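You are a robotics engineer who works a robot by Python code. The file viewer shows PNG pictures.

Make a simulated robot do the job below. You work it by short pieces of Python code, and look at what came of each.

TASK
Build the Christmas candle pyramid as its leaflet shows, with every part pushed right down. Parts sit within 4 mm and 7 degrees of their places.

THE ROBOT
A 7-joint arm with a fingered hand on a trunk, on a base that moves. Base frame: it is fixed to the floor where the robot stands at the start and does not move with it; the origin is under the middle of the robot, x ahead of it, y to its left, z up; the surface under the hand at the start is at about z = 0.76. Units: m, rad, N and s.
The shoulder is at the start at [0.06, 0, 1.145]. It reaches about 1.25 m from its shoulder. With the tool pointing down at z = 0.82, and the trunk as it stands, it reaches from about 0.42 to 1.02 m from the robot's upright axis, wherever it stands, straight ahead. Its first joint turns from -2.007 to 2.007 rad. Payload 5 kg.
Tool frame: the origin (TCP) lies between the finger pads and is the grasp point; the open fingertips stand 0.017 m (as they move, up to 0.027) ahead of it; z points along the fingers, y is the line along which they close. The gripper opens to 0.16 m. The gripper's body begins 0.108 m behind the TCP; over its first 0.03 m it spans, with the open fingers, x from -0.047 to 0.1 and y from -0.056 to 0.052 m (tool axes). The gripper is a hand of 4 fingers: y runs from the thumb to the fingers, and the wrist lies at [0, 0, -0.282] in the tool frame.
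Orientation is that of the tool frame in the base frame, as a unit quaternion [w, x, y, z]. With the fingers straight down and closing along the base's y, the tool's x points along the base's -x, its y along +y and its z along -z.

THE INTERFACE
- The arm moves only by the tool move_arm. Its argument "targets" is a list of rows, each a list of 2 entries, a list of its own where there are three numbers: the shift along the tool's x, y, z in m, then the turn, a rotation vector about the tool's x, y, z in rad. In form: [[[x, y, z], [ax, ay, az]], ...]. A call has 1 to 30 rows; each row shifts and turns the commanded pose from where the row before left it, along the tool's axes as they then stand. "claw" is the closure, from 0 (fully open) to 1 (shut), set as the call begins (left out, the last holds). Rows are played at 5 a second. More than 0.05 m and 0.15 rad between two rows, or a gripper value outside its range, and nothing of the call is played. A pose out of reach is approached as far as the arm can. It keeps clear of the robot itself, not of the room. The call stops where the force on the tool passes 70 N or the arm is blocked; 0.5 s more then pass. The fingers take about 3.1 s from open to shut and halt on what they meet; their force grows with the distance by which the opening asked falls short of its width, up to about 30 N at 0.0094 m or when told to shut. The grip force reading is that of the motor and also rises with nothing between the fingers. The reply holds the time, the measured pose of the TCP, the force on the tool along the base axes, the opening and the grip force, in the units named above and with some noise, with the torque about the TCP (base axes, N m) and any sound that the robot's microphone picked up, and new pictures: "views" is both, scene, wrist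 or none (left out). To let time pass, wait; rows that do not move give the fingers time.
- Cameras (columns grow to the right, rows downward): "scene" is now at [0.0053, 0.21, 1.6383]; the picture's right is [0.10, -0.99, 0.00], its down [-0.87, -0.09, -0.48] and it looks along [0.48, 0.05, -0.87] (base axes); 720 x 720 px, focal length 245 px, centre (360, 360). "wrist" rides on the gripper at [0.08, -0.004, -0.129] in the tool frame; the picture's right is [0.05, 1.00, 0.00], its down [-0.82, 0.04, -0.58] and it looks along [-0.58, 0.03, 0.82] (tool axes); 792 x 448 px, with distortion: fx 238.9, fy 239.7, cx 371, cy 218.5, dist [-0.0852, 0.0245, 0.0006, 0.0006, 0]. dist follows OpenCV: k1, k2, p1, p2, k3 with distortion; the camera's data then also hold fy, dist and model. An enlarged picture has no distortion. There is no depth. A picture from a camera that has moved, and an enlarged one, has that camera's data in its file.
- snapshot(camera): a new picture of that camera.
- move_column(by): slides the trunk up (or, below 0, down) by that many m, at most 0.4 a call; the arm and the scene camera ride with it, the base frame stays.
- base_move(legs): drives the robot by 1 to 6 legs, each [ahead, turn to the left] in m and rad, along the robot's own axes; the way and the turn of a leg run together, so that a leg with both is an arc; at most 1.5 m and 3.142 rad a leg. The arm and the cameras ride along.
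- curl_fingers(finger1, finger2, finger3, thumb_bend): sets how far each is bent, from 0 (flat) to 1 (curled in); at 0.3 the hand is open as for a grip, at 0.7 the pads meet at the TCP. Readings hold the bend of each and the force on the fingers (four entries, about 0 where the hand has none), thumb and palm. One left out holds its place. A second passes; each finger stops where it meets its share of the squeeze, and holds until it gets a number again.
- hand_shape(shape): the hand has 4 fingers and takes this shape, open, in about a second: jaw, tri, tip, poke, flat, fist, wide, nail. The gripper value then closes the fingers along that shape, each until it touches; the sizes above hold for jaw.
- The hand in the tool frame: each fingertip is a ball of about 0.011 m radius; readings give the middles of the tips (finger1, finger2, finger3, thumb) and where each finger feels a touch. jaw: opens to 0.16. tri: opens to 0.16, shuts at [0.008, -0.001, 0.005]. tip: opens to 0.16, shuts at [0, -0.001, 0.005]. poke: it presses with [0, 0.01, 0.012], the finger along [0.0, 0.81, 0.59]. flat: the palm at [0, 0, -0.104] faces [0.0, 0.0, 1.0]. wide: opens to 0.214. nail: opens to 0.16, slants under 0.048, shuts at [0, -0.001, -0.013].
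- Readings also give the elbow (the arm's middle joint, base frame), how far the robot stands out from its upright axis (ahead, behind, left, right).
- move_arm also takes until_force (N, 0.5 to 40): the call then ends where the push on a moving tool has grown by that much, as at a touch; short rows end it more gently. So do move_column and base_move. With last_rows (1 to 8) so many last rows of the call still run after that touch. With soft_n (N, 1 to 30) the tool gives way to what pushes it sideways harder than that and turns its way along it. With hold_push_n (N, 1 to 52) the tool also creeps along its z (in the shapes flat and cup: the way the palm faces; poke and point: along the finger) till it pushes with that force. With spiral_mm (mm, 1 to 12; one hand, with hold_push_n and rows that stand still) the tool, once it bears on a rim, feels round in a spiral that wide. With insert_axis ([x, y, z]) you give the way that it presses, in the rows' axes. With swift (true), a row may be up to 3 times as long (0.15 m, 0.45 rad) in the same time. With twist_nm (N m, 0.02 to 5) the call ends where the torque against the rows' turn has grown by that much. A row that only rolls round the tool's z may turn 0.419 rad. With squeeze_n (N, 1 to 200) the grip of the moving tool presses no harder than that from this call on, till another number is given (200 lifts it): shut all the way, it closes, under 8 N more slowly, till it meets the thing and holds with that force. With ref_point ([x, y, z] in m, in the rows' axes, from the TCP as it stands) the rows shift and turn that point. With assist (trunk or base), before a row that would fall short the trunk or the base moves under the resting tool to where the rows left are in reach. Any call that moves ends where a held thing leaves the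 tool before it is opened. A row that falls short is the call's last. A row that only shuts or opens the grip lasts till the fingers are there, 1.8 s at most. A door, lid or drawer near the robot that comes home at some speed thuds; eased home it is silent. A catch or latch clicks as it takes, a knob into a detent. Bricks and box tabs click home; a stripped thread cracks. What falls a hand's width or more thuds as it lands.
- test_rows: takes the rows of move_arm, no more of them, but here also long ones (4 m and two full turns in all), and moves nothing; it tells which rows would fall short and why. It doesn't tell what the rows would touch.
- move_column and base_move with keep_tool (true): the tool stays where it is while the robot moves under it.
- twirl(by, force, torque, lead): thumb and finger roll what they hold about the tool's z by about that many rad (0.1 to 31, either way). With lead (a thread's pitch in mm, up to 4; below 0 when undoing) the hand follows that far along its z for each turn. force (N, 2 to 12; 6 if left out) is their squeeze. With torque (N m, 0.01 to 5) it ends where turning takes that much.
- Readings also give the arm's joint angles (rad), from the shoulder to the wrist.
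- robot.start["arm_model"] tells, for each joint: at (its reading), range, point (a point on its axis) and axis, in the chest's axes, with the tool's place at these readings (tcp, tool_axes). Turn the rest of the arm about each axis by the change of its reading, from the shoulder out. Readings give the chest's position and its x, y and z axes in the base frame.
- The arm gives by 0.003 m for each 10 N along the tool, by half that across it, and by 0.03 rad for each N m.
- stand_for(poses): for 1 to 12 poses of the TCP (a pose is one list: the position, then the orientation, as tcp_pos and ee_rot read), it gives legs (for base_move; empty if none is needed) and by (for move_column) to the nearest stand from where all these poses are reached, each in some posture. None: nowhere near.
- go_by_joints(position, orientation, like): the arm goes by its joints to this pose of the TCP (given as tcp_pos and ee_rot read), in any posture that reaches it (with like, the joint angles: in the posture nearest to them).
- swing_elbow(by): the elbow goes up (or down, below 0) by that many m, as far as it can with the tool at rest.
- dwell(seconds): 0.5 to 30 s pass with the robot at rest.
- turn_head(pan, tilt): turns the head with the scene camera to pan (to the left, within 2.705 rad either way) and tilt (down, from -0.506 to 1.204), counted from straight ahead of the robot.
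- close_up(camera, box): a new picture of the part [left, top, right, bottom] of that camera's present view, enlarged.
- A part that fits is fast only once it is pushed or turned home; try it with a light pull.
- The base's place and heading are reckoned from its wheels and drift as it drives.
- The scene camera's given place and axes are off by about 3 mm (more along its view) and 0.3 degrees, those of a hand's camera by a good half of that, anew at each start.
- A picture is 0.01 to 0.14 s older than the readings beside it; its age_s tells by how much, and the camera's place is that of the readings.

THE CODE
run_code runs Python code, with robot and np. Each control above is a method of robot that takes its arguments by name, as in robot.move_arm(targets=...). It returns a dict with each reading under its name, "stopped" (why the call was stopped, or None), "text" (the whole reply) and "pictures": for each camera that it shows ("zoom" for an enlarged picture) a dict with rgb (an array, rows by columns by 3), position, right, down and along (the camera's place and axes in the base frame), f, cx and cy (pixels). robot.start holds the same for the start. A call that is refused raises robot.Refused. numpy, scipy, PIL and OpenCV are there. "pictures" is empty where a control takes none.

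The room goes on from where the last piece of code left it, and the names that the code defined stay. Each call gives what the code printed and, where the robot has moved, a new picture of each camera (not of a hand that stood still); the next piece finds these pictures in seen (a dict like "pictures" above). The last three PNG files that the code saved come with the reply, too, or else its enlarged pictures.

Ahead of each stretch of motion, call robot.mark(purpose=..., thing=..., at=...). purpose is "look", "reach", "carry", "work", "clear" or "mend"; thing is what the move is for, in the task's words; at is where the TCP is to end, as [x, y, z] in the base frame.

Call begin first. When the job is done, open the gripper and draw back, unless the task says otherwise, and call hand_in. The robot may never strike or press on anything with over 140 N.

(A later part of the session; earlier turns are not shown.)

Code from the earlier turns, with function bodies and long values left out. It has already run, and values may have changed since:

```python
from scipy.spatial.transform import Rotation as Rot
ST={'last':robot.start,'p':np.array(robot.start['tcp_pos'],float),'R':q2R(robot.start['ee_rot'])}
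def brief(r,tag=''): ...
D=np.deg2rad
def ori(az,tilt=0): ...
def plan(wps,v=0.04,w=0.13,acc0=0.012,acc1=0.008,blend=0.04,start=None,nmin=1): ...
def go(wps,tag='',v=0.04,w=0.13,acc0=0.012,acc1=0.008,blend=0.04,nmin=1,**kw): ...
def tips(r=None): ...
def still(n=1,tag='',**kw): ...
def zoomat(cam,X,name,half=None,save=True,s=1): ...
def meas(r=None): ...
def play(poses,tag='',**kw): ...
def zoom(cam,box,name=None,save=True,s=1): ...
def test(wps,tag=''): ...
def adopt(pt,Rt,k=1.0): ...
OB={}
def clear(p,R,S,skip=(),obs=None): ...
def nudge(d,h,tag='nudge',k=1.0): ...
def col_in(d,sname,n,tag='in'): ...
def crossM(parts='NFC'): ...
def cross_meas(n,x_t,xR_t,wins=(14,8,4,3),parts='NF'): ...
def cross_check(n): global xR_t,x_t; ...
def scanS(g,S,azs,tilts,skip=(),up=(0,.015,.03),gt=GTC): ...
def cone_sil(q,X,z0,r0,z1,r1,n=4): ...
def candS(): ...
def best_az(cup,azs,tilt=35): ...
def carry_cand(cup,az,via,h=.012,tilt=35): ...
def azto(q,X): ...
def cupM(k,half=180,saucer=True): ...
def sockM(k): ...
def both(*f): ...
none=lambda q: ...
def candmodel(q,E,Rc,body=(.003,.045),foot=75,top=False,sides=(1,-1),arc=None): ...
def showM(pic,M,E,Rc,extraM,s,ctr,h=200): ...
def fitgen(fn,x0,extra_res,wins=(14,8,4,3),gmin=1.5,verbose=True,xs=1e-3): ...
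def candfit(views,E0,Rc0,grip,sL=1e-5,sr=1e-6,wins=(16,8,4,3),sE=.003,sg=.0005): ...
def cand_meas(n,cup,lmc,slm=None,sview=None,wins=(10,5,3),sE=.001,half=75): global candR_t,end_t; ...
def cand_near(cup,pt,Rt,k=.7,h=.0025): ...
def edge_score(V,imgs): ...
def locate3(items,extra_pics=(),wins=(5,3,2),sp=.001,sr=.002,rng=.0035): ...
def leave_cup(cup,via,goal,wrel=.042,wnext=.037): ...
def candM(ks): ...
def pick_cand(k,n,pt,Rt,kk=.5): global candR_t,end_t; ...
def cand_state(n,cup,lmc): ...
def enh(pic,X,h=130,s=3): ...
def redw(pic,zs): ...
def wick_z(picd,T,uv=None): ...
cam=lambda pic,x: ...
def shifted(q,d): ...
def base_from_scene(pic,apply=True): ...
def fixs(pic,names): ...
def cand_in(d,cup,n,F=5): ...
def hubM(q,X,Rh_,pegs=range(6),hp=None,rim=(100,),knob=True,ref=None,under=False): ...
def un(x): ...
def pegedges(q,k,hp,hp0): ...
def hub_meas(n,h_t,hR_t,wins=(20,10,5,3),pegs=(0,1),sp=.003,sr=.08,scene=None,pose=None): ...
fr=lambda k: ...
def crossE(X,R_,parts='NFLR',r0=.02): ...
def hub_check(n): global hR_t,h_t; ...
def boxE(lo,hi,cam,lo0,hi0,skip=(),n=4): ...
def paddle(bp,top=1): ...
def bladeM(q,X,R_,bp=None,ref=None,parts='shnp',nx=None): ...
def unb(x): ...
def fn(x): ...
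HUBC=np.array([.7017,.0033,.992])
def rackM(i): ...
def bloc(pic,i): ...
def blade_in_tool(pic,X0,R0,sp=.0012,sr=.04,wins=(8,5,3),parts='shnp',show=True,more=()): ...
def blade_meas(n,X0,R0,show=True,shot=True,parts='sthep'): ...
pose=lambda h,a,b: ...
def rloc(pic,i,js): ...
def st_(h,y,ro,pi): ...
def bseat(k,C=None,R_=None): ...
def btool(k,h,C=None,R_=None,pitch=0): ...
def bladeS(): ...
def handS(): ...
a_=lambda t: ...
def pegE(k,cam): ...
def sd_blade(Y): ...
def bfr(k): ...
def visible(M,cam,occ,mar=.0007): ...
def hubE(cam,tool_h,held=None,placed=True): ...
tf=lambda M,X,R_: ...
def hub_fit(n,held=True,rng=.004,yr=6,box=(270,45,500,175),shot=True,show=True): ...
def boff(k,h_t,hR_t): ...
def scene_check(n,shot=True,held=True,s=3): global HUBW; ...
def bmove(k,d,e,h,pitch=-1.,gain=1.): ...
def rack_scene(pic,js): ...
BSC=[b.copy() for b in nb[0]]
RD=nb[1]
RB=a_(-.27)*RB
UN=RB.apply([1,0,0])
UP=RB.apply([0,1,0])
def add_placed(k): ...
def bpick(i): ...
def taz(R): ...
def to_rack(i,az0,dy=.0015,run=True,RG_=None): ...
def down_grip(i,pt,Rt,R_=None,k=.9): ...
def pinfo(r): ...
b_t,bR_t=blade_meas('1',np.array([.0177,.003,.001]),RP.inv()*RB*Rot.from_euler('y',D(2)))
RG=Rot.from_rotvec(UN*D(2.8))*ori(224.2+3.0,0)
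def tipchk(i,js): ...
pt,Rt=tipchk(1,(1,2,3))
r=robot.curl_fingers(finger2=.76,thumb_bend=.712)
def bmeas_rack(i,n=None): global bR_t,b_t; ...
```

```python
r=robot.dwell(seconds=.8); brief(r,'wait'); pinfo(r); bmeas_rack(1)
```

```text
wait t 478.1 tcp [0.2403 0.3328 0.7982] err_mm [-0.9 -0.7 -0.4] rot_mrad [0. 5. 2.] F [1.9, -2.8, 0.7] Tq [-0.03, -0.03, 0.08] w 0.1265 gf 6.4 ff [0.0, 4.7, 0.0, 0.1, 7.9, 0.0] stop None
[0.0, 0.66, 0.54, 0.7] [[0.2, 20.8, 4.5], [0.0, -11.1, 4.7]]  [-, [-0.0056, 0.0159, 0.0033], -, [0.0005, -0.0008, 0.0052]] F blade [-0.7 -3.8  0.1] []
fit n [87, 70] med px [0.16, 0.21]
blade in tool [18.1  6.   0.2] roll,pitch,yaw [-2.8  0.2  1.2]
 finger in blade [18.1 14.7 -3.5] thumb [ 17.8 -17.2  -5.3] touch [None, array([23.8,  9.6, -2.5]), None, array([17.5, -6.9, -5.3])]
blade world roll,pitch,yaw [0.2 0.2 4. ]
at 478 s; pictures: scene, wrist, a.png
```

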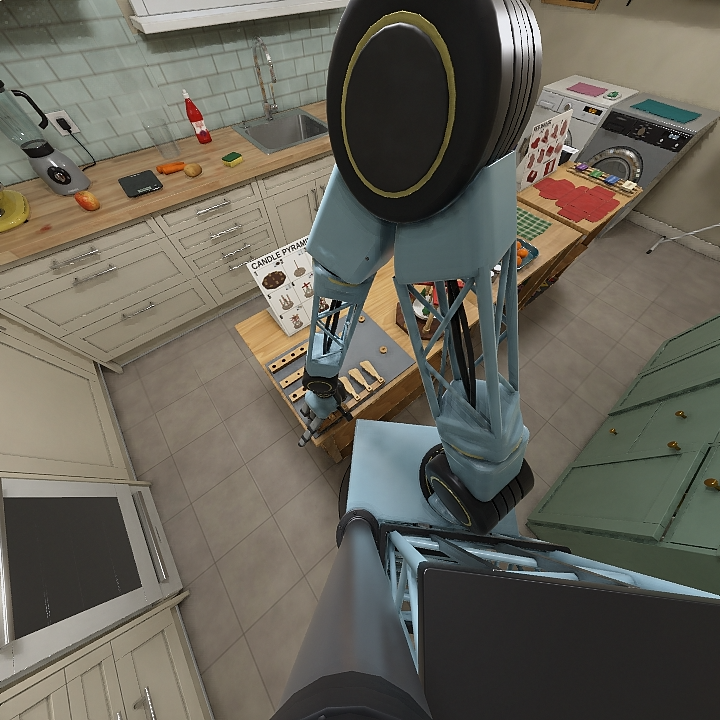

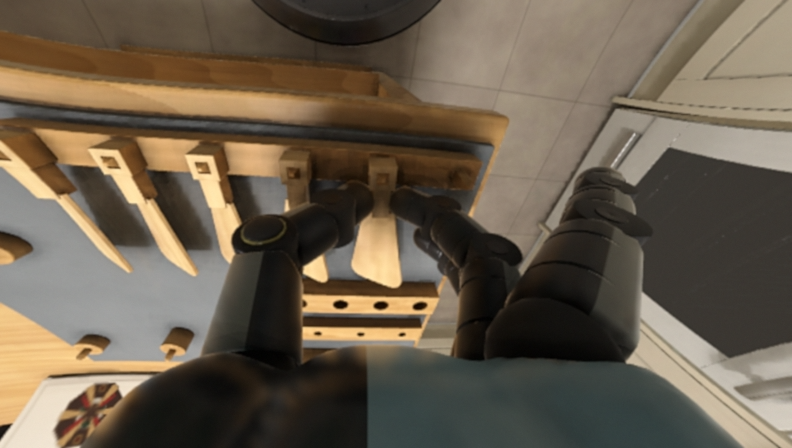

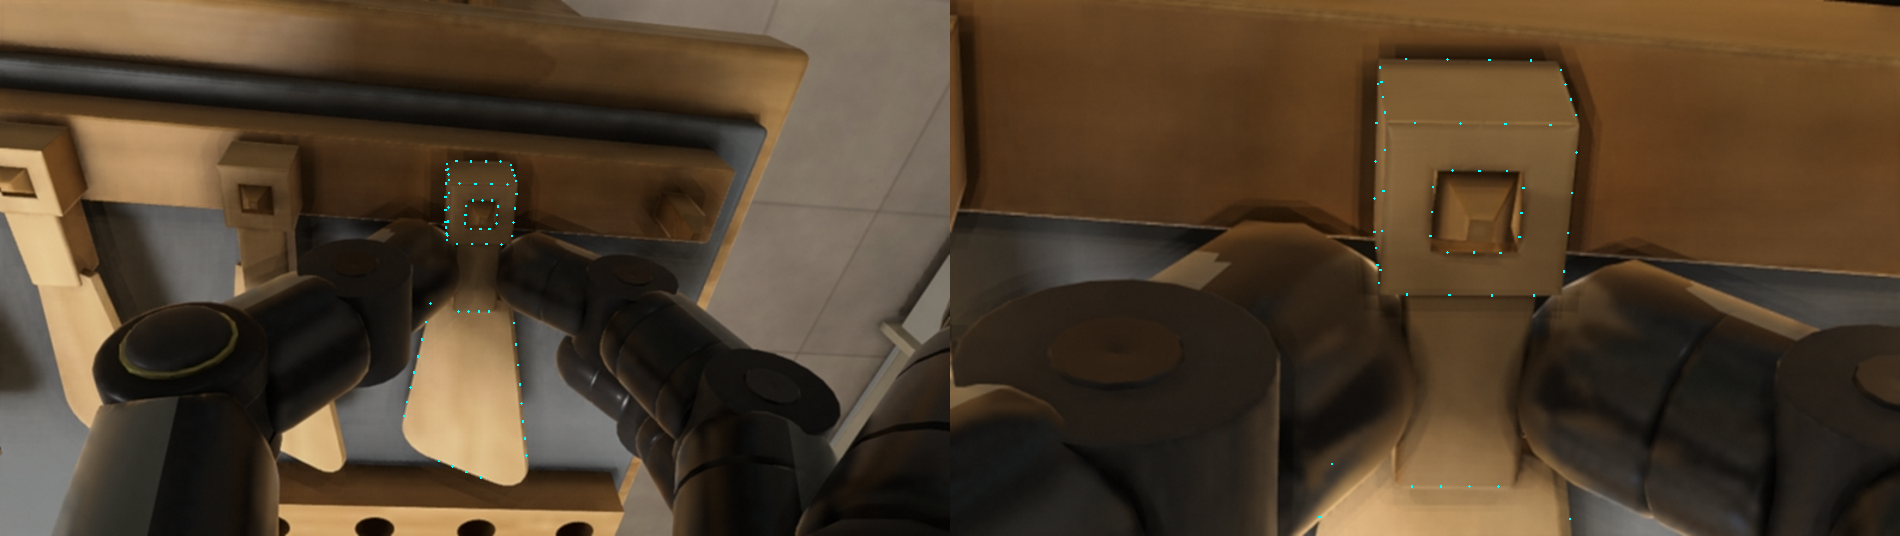

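```python
def socket_pose(dx=0,dy=0,h=0,ro=0,pi=0,ya=0,base=None):
    p0,R0=base or (ST['p'],ST['R']); sc=b_t+bR_t.apply([0,0,-.008]); pk=p0+R0.apply(sc)
    R1=Rot.from_rotvec(UN*D(ro)+UP*D(pi)+np.array([0,0,D(ya)]))*R0; return (pk+UN*dx+UP*dy+[0,0,h]-R1.apply(sc),R1)
robot.mark(purpose='carry',thing='blade',at=btool(2,0)[0].round(4).tolist())
e1=socket_pose(-.0002,-.0024,0,0,.7,-2.5)
r=play([socket_pose(-.0001,-.0014,0,0,.3,-1.2),e1,e1,e1,e1],'follow'); pinfo(r); bmeas_rack(1)
```

```text
follow t 479.2 tcp [0.2425 0.3305 0.7988] err_mm [-0.7 -0.5  0.4] rot_mrad [5. 0. 2.] F [2.8, -0.5, 0.1] Tq [-0.01, -0.01, 0.02] w 0.1255 gf 6.4 ff [0.0, 5.0, 0.1, 0.0, 8.2, 0.1] stop None
[0.0, 0.66, 0.54, 0.7] [[0.2, 20.8, 4.5], [-0.2, -10.2, 4.5]]  [-, [-0.0039, 0.0149, 0.0032], -, [0.0005, -0.0001, 0.0059]] F blade [ 0.3 -2.7  0.3] []
fit n [86, 71] med px [0.39, 0.23]
blade in tool [17.8  7.2  0.3] roll,pitch,yaw [-3.  -0.6  0.1]
 finger in blade [17.5 13.8 -3.6] thumb [ 18.  -17.1  -5.2] touch [None, array([21.7,  7.9, -2.7]), None, array([17.3, -7. , -6.1])]
blade world roll,pitch,yaw [ 0.1 -0.3  0.4]
at 479 s; pictures: scene, wrist, a.png
```

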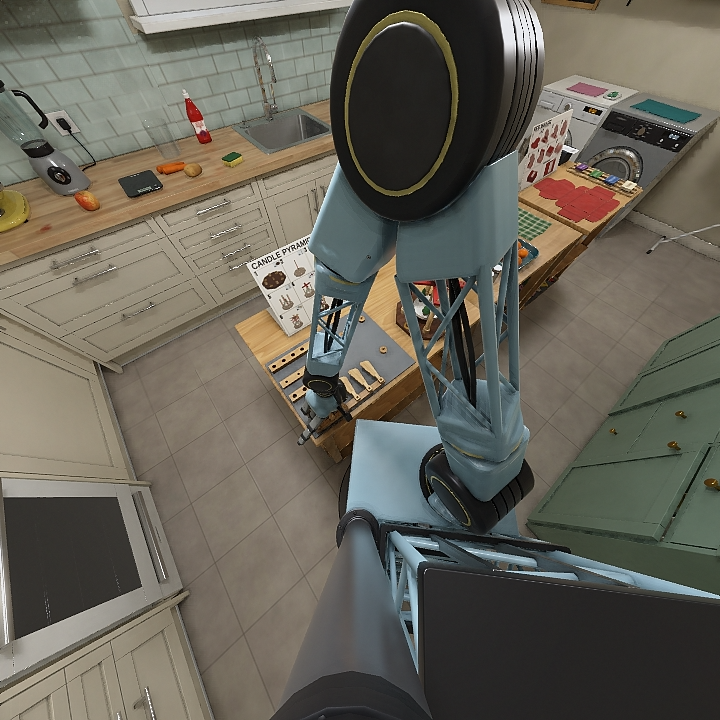

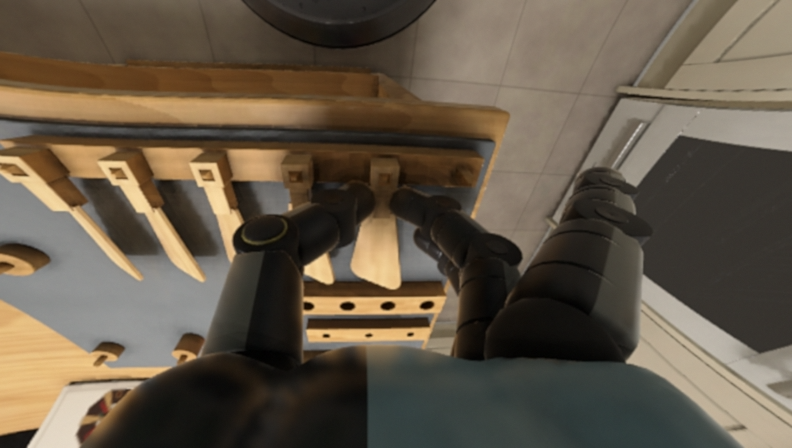

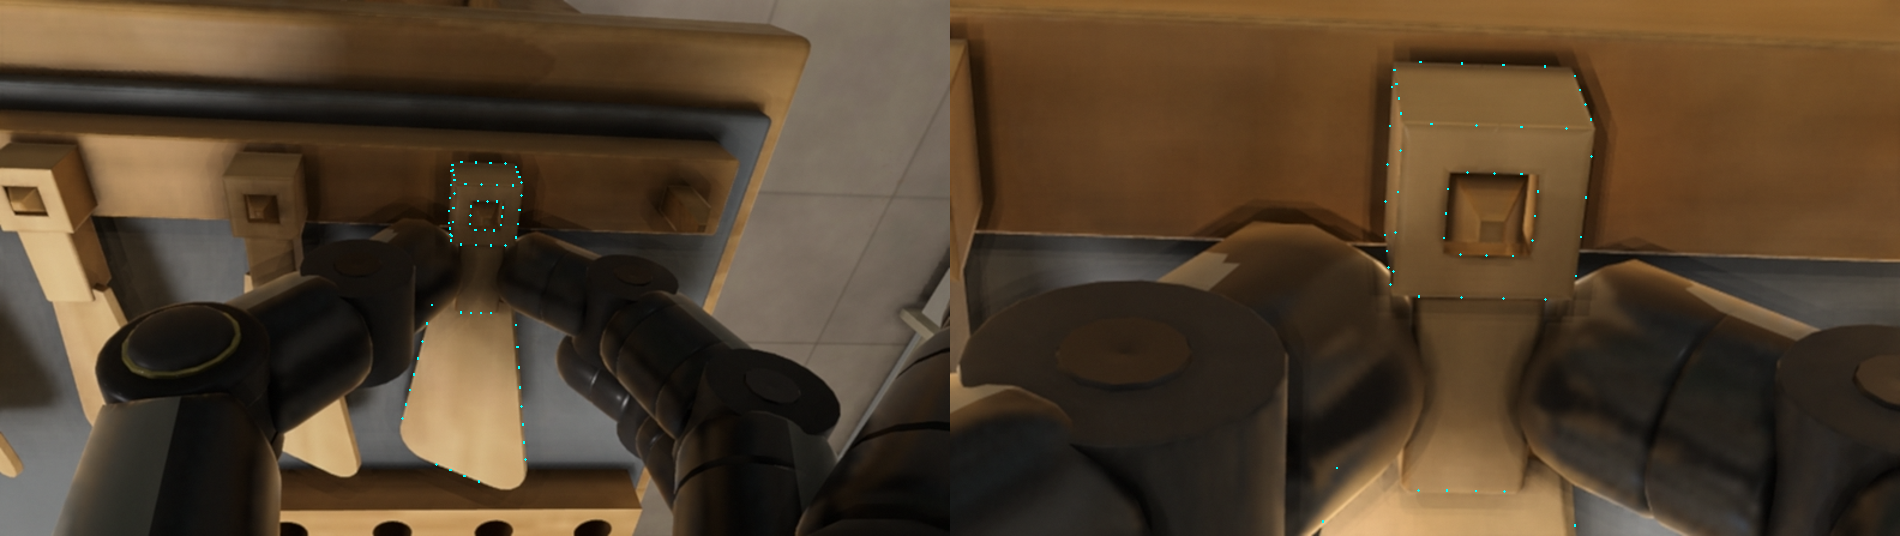

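```python
e1=socket_pose(0,-.0026,.0003,0,.5,0)
r=play([socket_pose(0,-.0015,.0002,0,.3,0),e1,e1,e1],'follow'); pinfo(r); F=RB.inv().apply(r['mean force'])
def lift(F,**kw):
    dx,dy=np.clip(F[:2]/1.6,-1,1)*.001
    r=play([socket_pose(dx*f,dy*f,h) for h,f in((.0008,.7),(.0025,1),(.005,1),(.008,1),(.012,1),(.017,1),(.022,1),(.025,1))],'lift',until_force=3.5); pinfo(r); return r
if np.linalg.norm(F[:2])<1.5: r=lift(F)
b_t,bR_t=blade_meas('1',b_t,bR_t)
```

```text
follow t 480.1 tcp [0.2438 0.3298 0.7983] err_mm [-1.3  0.6 -0.3] rot_mrad [2. 3. 4.] F [-0.6, 0.0, -0.2] Tq [-0.01, -0.02, 0.01] w 0.125 gf 6.3 ff [0.1, 6.0, 0.1, 0.1, 6.3, 0.0] stop None
[0.0, 0.66, 0.54, 0.7] [[0.2, 20.8, 4.5], [0.5, -9.0, 2.5]]  [-, [-0.0021, 0.0147, 0.0038], -, [-0.0011, 0.0002, 0.0053]] F blade [-0.4 -0.3  0.2] []
lift t 482.0 tcp [0.2449 0.3298 0.81  ] err_mm [-0.1  0.9  0. ] rot_mrad [4. 6. 4.] F [-0.7, 0.0, -0.5] Tq [-0.01, 0.01, -0.02] w 0.1246 gf 6.1 ff [0.1, 6.1, 0.0, 0.0, 5.8, 0.0] stop stopped in row 7: the force on the tool changed by as much as was asked; the commanded pose now lies on the row's line, as far along as the tool got
[0.0, 0.65, 0.54, 0.7] [[0.2, 20.8, 4.5], [0.5, -9.0, 2.5]]  [-, [-0.0014, 0.0144, 0.0042], -, [-0.0017, 0.0012, 0.0046]] F blade [-0.5  0.5 -0.5] []
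fit n [87, 71] med px [0.34, 0.03]
blade in tool [17.6  8.8 -0.6] roll,pitch,yaw [-2.   2.4 -1.8]
 finger in blade [17.2 12.8 -4. ] thumb [ 17.9 -17.1  -3. ] touch [None, array([19. ,  6.4, -3.8]), None, array([19.8, -6.7, -4.7])]
at 482 s; pictures: scene, wrist, a.png
```

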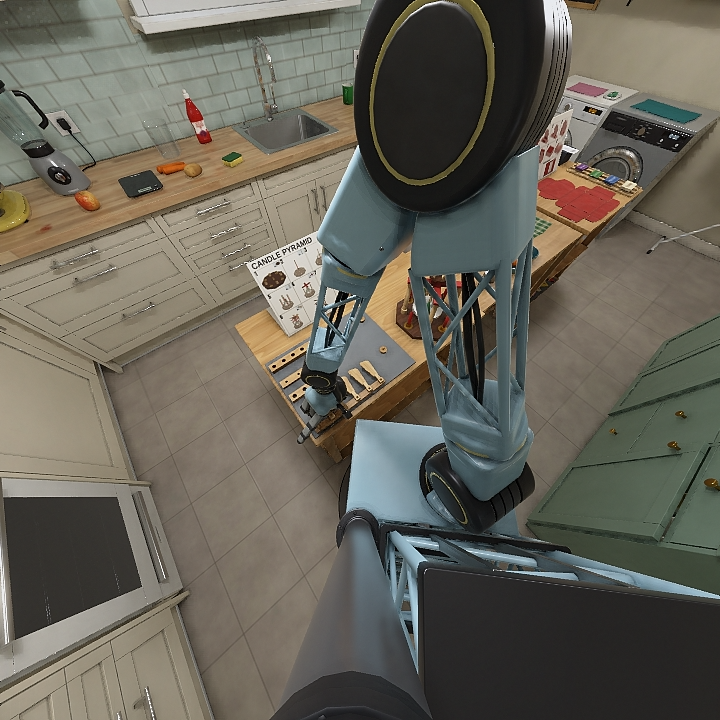

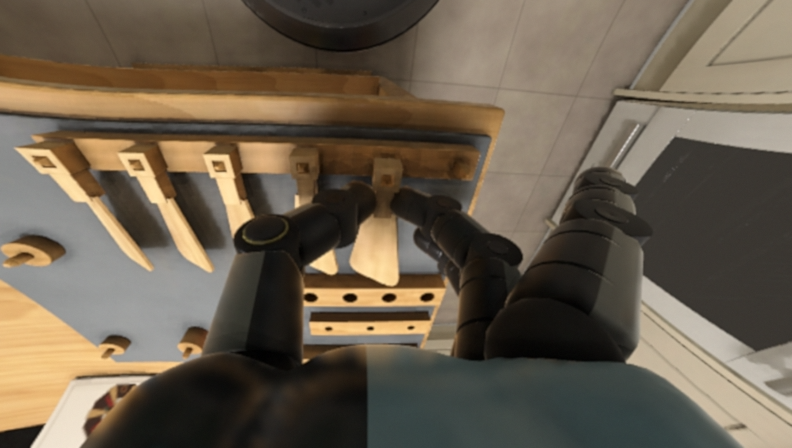

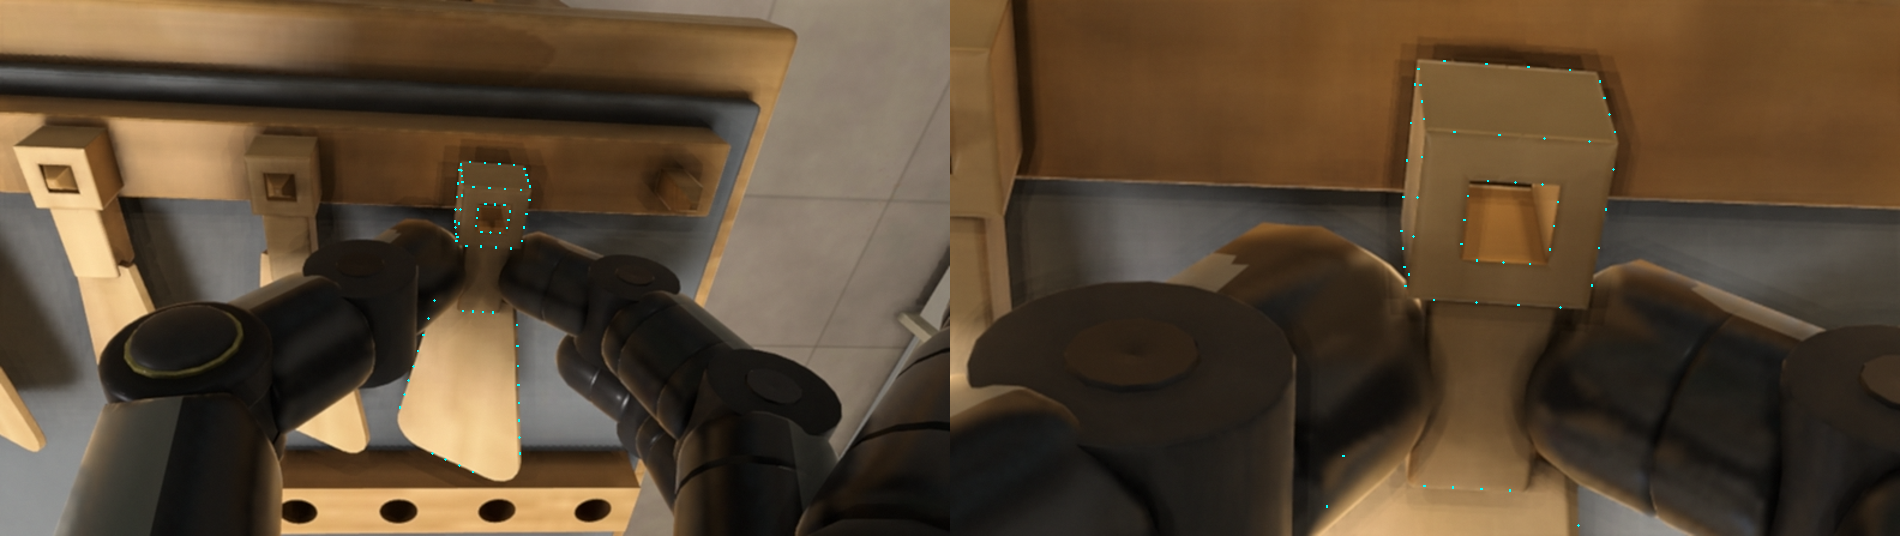

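```python
r=play([socket_pose(-.0003,.0003,h) for h in (.002,.005,.009,.013)],'lift',until_force=4); pinfo(r)
b_t,bR_t=blade_meas('1',b_t,bR_t)
zoomat('scene',HUBC+[0,0,-.03],'shx')
```

```text
lift t 483.2 tcp [0.2445 0.328  0.8218] err_mm [-0.1 -0.9 -1.2] rot_mrad [1. 3. 4.] F [-0.3, 0.2, -0.6] Tq [-0.01, 0.06, 0.03] w 0.1244 gf 5.8 ff [0.1, 6.1, 0.1, 0.0, 5.9, 0.1] stop None
[0.0, 0.65, 0.54, 0.7] [[0.2, 20.8, 4.5], [0.5, -9.0, 2.5]]  [-, [-0.001, 0.0141, 0.0029], -, [-0.0017, 0.0005, 0.0056]] F blade [-0.1  0.4 -0.6] []
fit n [88, 71] med px [0.15, 0.26]
blade in tool [17.8  8.9 -0.2] roll,pitch,yaw [-2.   1.1 -1.9]
 finger in blade [17.2 12.7 -3.9] thumb [ 18.  -17.1  -3. ] touch [None, array([18.6,  6. , -2.6]), None, array([19.9, -7.5, -5.7])]
at 483 s; pictures: scene, wrist, a.png, shx.png
```

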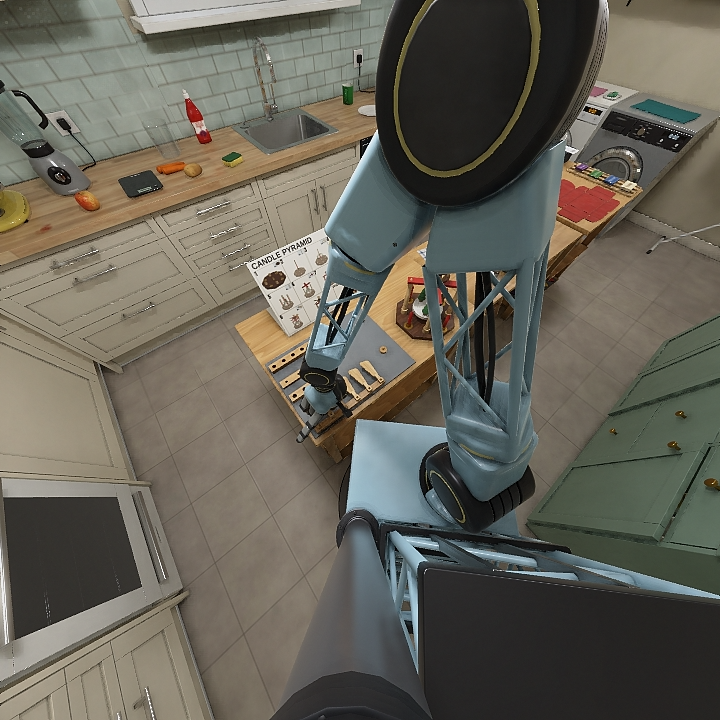

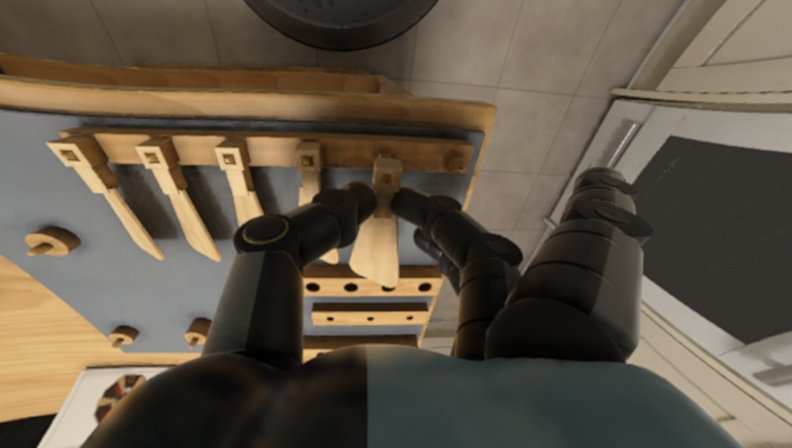

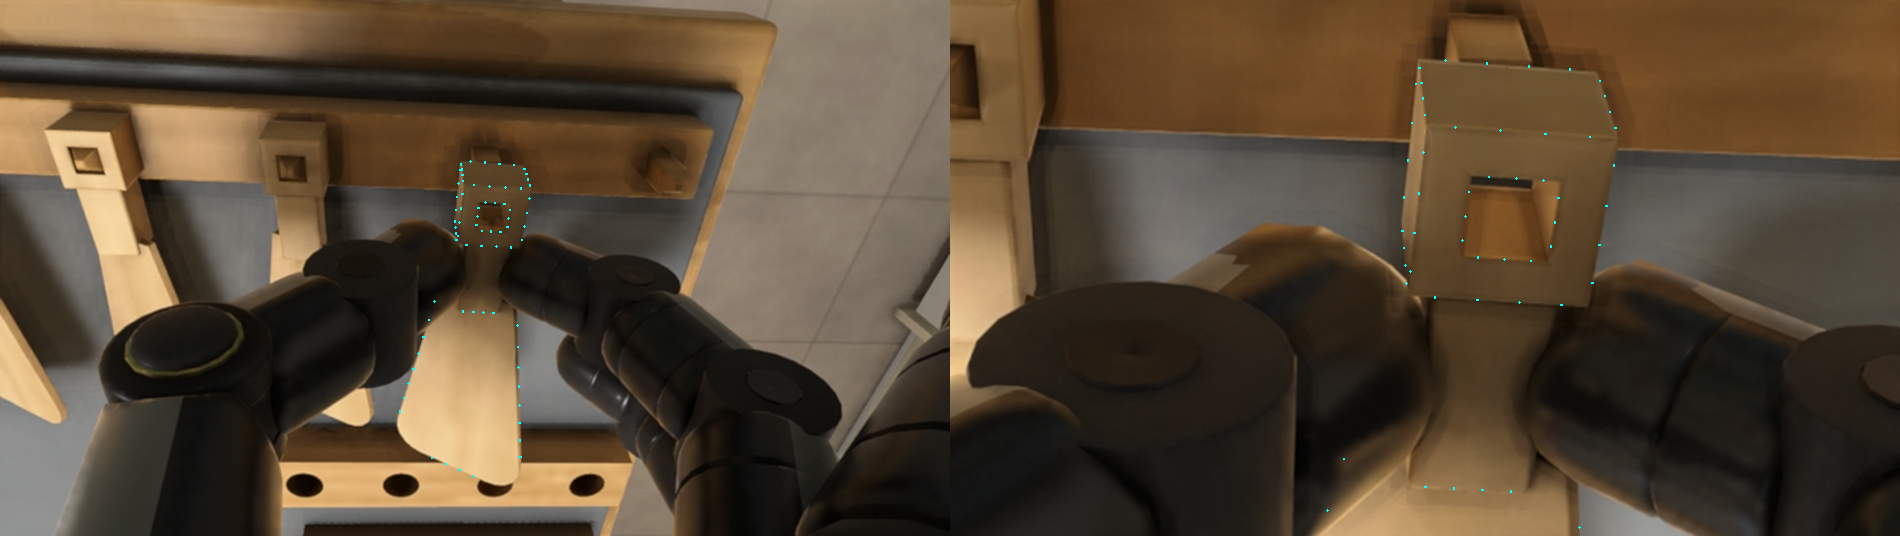

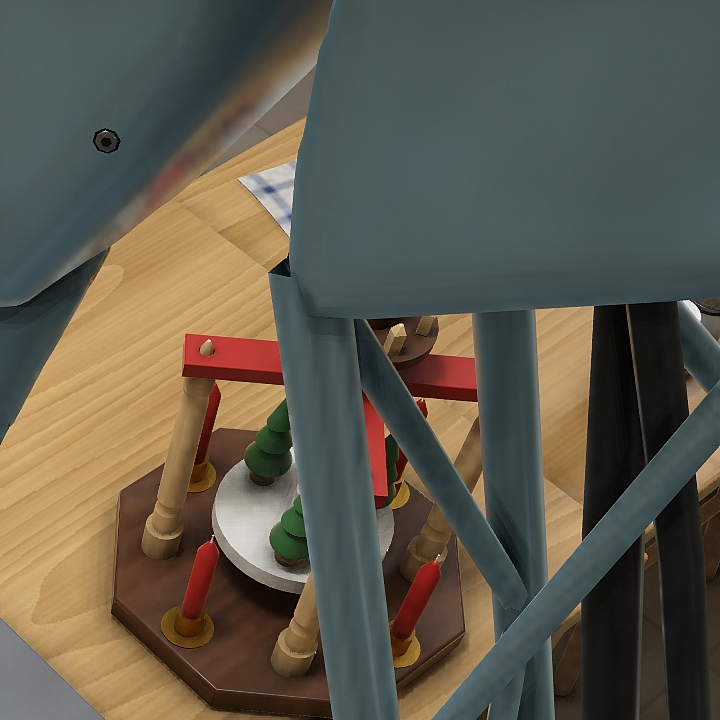

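```python
OB.pop('blade1')
def to_hub(k,turn,C=None,run=True,h=.026,**kw):
    pH,RH=btool(k,h,C,pitch=-1); p0=ST['p']; R0=ST['R']; az0=taz(R0)%360; az=lambda f:ori(az0+turn*f,0)
    m1=p0*.6+pH*.4+UN*.01; m2=p0*.25+pH*.75
    wps=[(p0+UN*.012+[0,0,.05],a_(turn*.03)*R0),([*(p0[:2]*.82+pH[:2]*.18+UN[:2]*.02),.95],az(.25)),([*m1[:2],1.03],az(.5)),([*m2[:2],1.07],az(.78)),([*pH[:2],1.072],a_(-turn*.02)*RH),(pH+[0,0,.02],RH),(pH,RH)]
    big=abs(turn)>190; ps=plan(wps,v=.045,w=.22 if big else .145,acc0=.012,acc1=.006,blend=.03); S=np.vstack([handS(),bladeS()])
    print(len(ps),round((taz(RH)-az0-turn+180)%360-180,1),[(k_,round(d*1000),n) for k_,(d,n) in enumerate(clear(p,R,S) for p,R in ps) if d<.012])
    if test(wps) and run:
        robot.mark(purpose='carry',thing='blade',at=btool(k,0,C)[0].round(4).tolist())
        r=play(ps,'carry',**(dict(swift=True) if big else {})); print(r['joint angles']); pinfo(r); return r
to_hub(2,-270,HUBC+[.0019,-.0023,0],run=False)
```

```text
28 1.7 [(0, 9, 'blade2'), (24, 11, 'phub'), (25, 4, 'phub'), (26, 4, 'phub'), (27, 3, 'phub')]
 every row is in reach
at 483 s; pictures: scene, wrist
```

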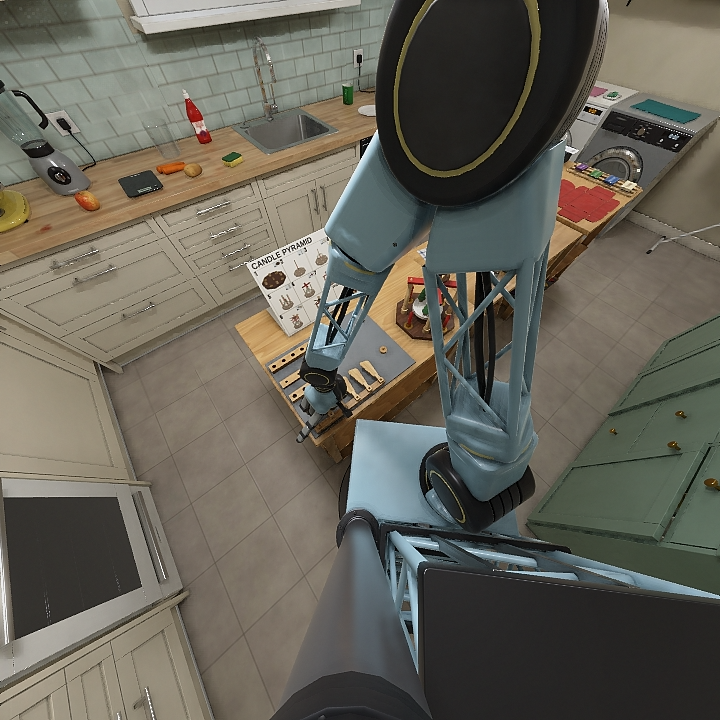

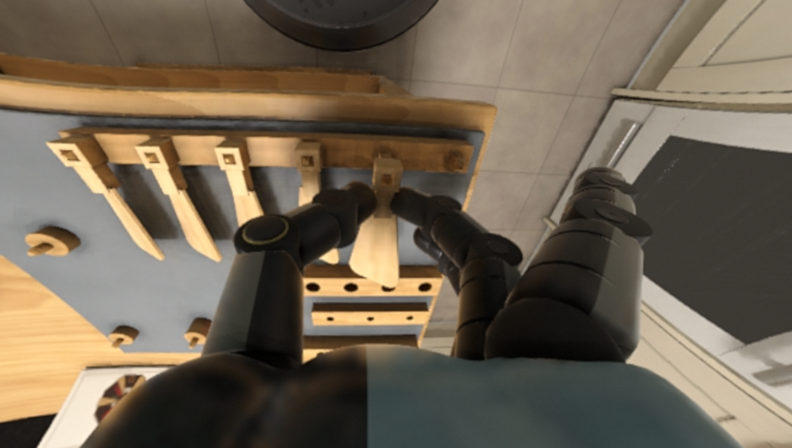

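```python
K=2; r=to_hub(K,-270,HUBC+[.0019,-.0023,0])
b_t,bR_t=blade_meas('1',b_t,bR_t); h_t,hR_t=hub_fit('1',rng=.006); d,e=boff(K,h_t,hR_t)
```

```text
28 1.7 [(0, 9, 'blade2'), (24, 11, 'phub'), (25, 4, 'phub'), (26, 4, 'phub'), (27, 3, 'phub')]
 every row is in reach
carry t 489.2 tcp [0.6796 0.0392 1.0292] err_mm [ 1.6  0.2 -3. ] rot_mrad [ 0.  1. -1.] F [-0.1, 0.6, 0.0] Tq [0.01, 0.02, 0.03] w 0.1243 gf 5.2 ff [0.0, 5.5, 0.1, 0.1, 5.4, 0.1] stop None
[-0.178, 0.396, -0.148, 1.789, 0.073, 1.012, 2.33]
[0.0, 0.65, 0.54, 0.7] [[0.2, 20.8, 4.5], [0.5, -9.0, 2.5]]  [-, [0.0004, 0.0144, 0.0044], -, [-0.0002, 0.0019, 0.0037]] F blade [0.3 0.5 0. ] []
fit n [81, 70] med px [0.34, 0.24]
blade in tool [16.6  8.6 -1.5] roll,pitch,yaw [-1.2  5.5 -1.1]
 finger in blade [16.5 12.7 -4.2] thumb [ 16.8 -17.2  -2.8] touch [None, array([16.5,  6.3, -4.2]), None, array([17.3, -6.2, -3.7])]
fit n [183] med px [0.38]
hub by reading [0.7039 0.0025 0.9919] tilt/yaw [ 1.9  0.7 14.1]
socket bottom from seat (radial,tang,up) [-0.8 -1.6 23.8] roll,pitch,yaw [1.3 5.3 1.1]
at 489 s; pictures: scene, wrist, a.png, c.png
```

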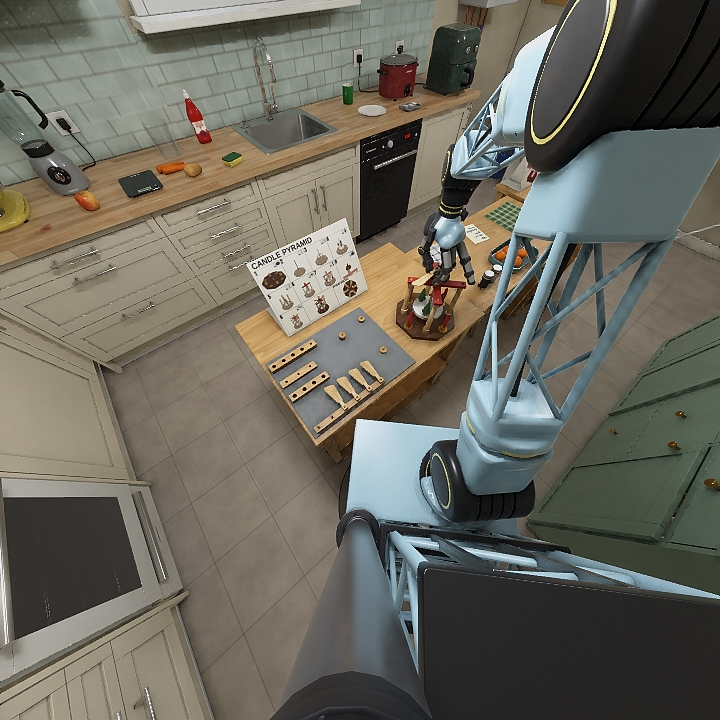

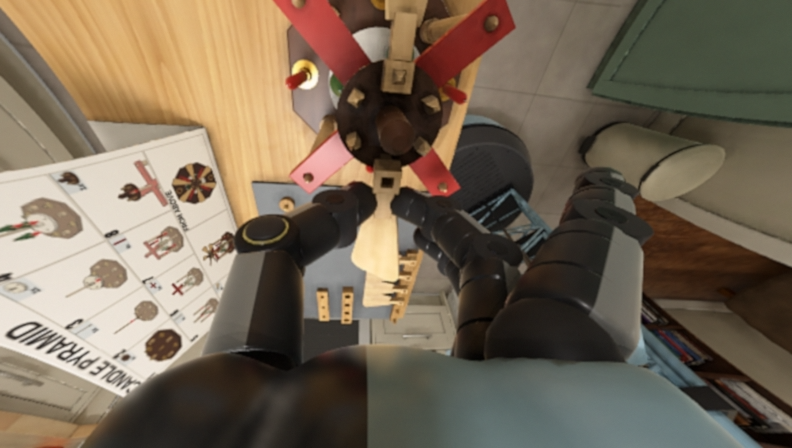

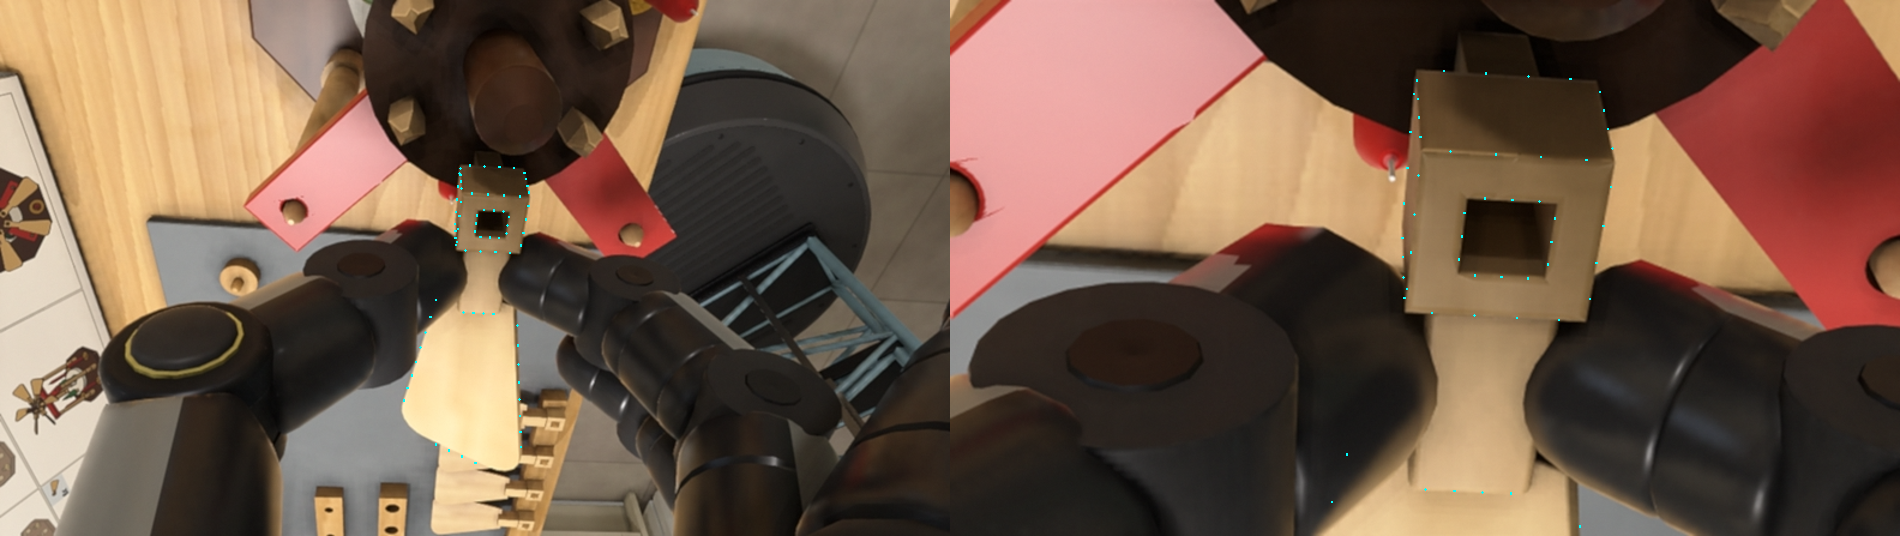

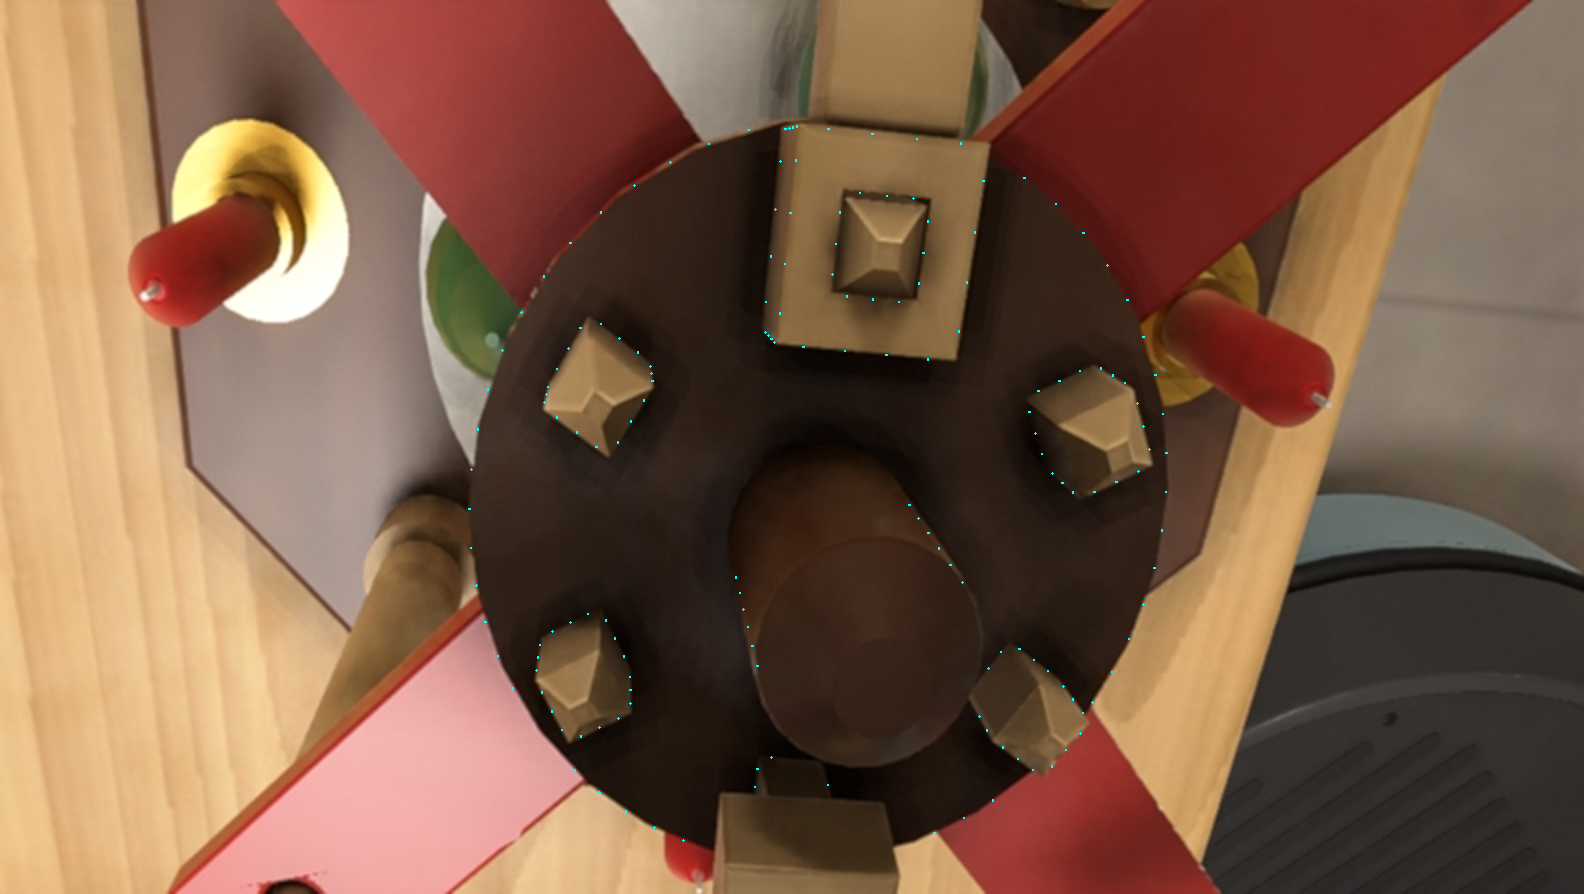

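```python
still(1,'squeeze',squeeze_n=21)
r=robot.curl_fingers(finger2=.76,thumb_bend=.712); brief(r,'firm'); pinfo(r)
b_t,bR_t=blade_meas('1',b_t,bR_t); h_t,hR_t=hub_fit('1',rng=.006,show=False); d,e=boff(K,h_t,hR_t); scene_check('1')
```

```text
squeeze t 489.9 tcp [0.6794 0.0393 1.0295] err_mm [ 1.4  0.3 -2.7] rot_mrad [0. 1. 2.] F [-0.8, 0.3, -0.4] Tq [-0.01, 0.03, -0.02] w 0.1309 gf 1.1 ff [0.1, 1.7, 0.0, 0.1, 1.7, 0.0] stop None
firm t 491.0 tcp [0.6794 0.0393 1.0295] err_mm [ 1.4  0.3 -2.7] rot_mrad [0. 1. 2.] F [0.1, -0.6, 0.1] Tq [-0.02, 0.03, 0.02] w 0.1241 gf 9.4 ff [0.1, 9.1, 0.0, 0.0, 9.2, 0.0] stop None
[0.0, 0.66, 0.54, 0.72] [[-0.3, 20.7, 3.8], [0.0, -8.9, 2.1]]  [-, [-0.0008, 0.014, 0.0033], -, [-0.0001, 0.0006, 0.0035]] F blade [ 0.1  0.2 -0. ] []
fit n [84, 70] med px [0.27, 0.44]
blade in tool [16.5  8.9 -2. ] roll,pitch,yaw [-6.8  6.4 -1.3]
 finger in blade [17.  12.7 -2.5] thumb [ 17.5 -16.9  -4.3] touch [None, array([17.6,  6. , -2.7]), None, array([17.4, -7.3, -4.5])]
fit n [184] med px [0.41]
hub by reading [0.7038 0.0024 0.9919] tilt/yaw [ 2.   0.7 14.1]
socket bottom from seat (radial,tang,up) [-0.8 -2.8 24.6] roll,pitch,yaw [-4.2  6.2  0.9]
fit n [39] med px [0.26]
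scene shift px [ 1.8 -1. ]
fit n [28] med px [0.12]
socket off by px [-0.2  0.3] mm/px 0.61
at 491 s; pictures: scene, wrist, a.png, d.png
```

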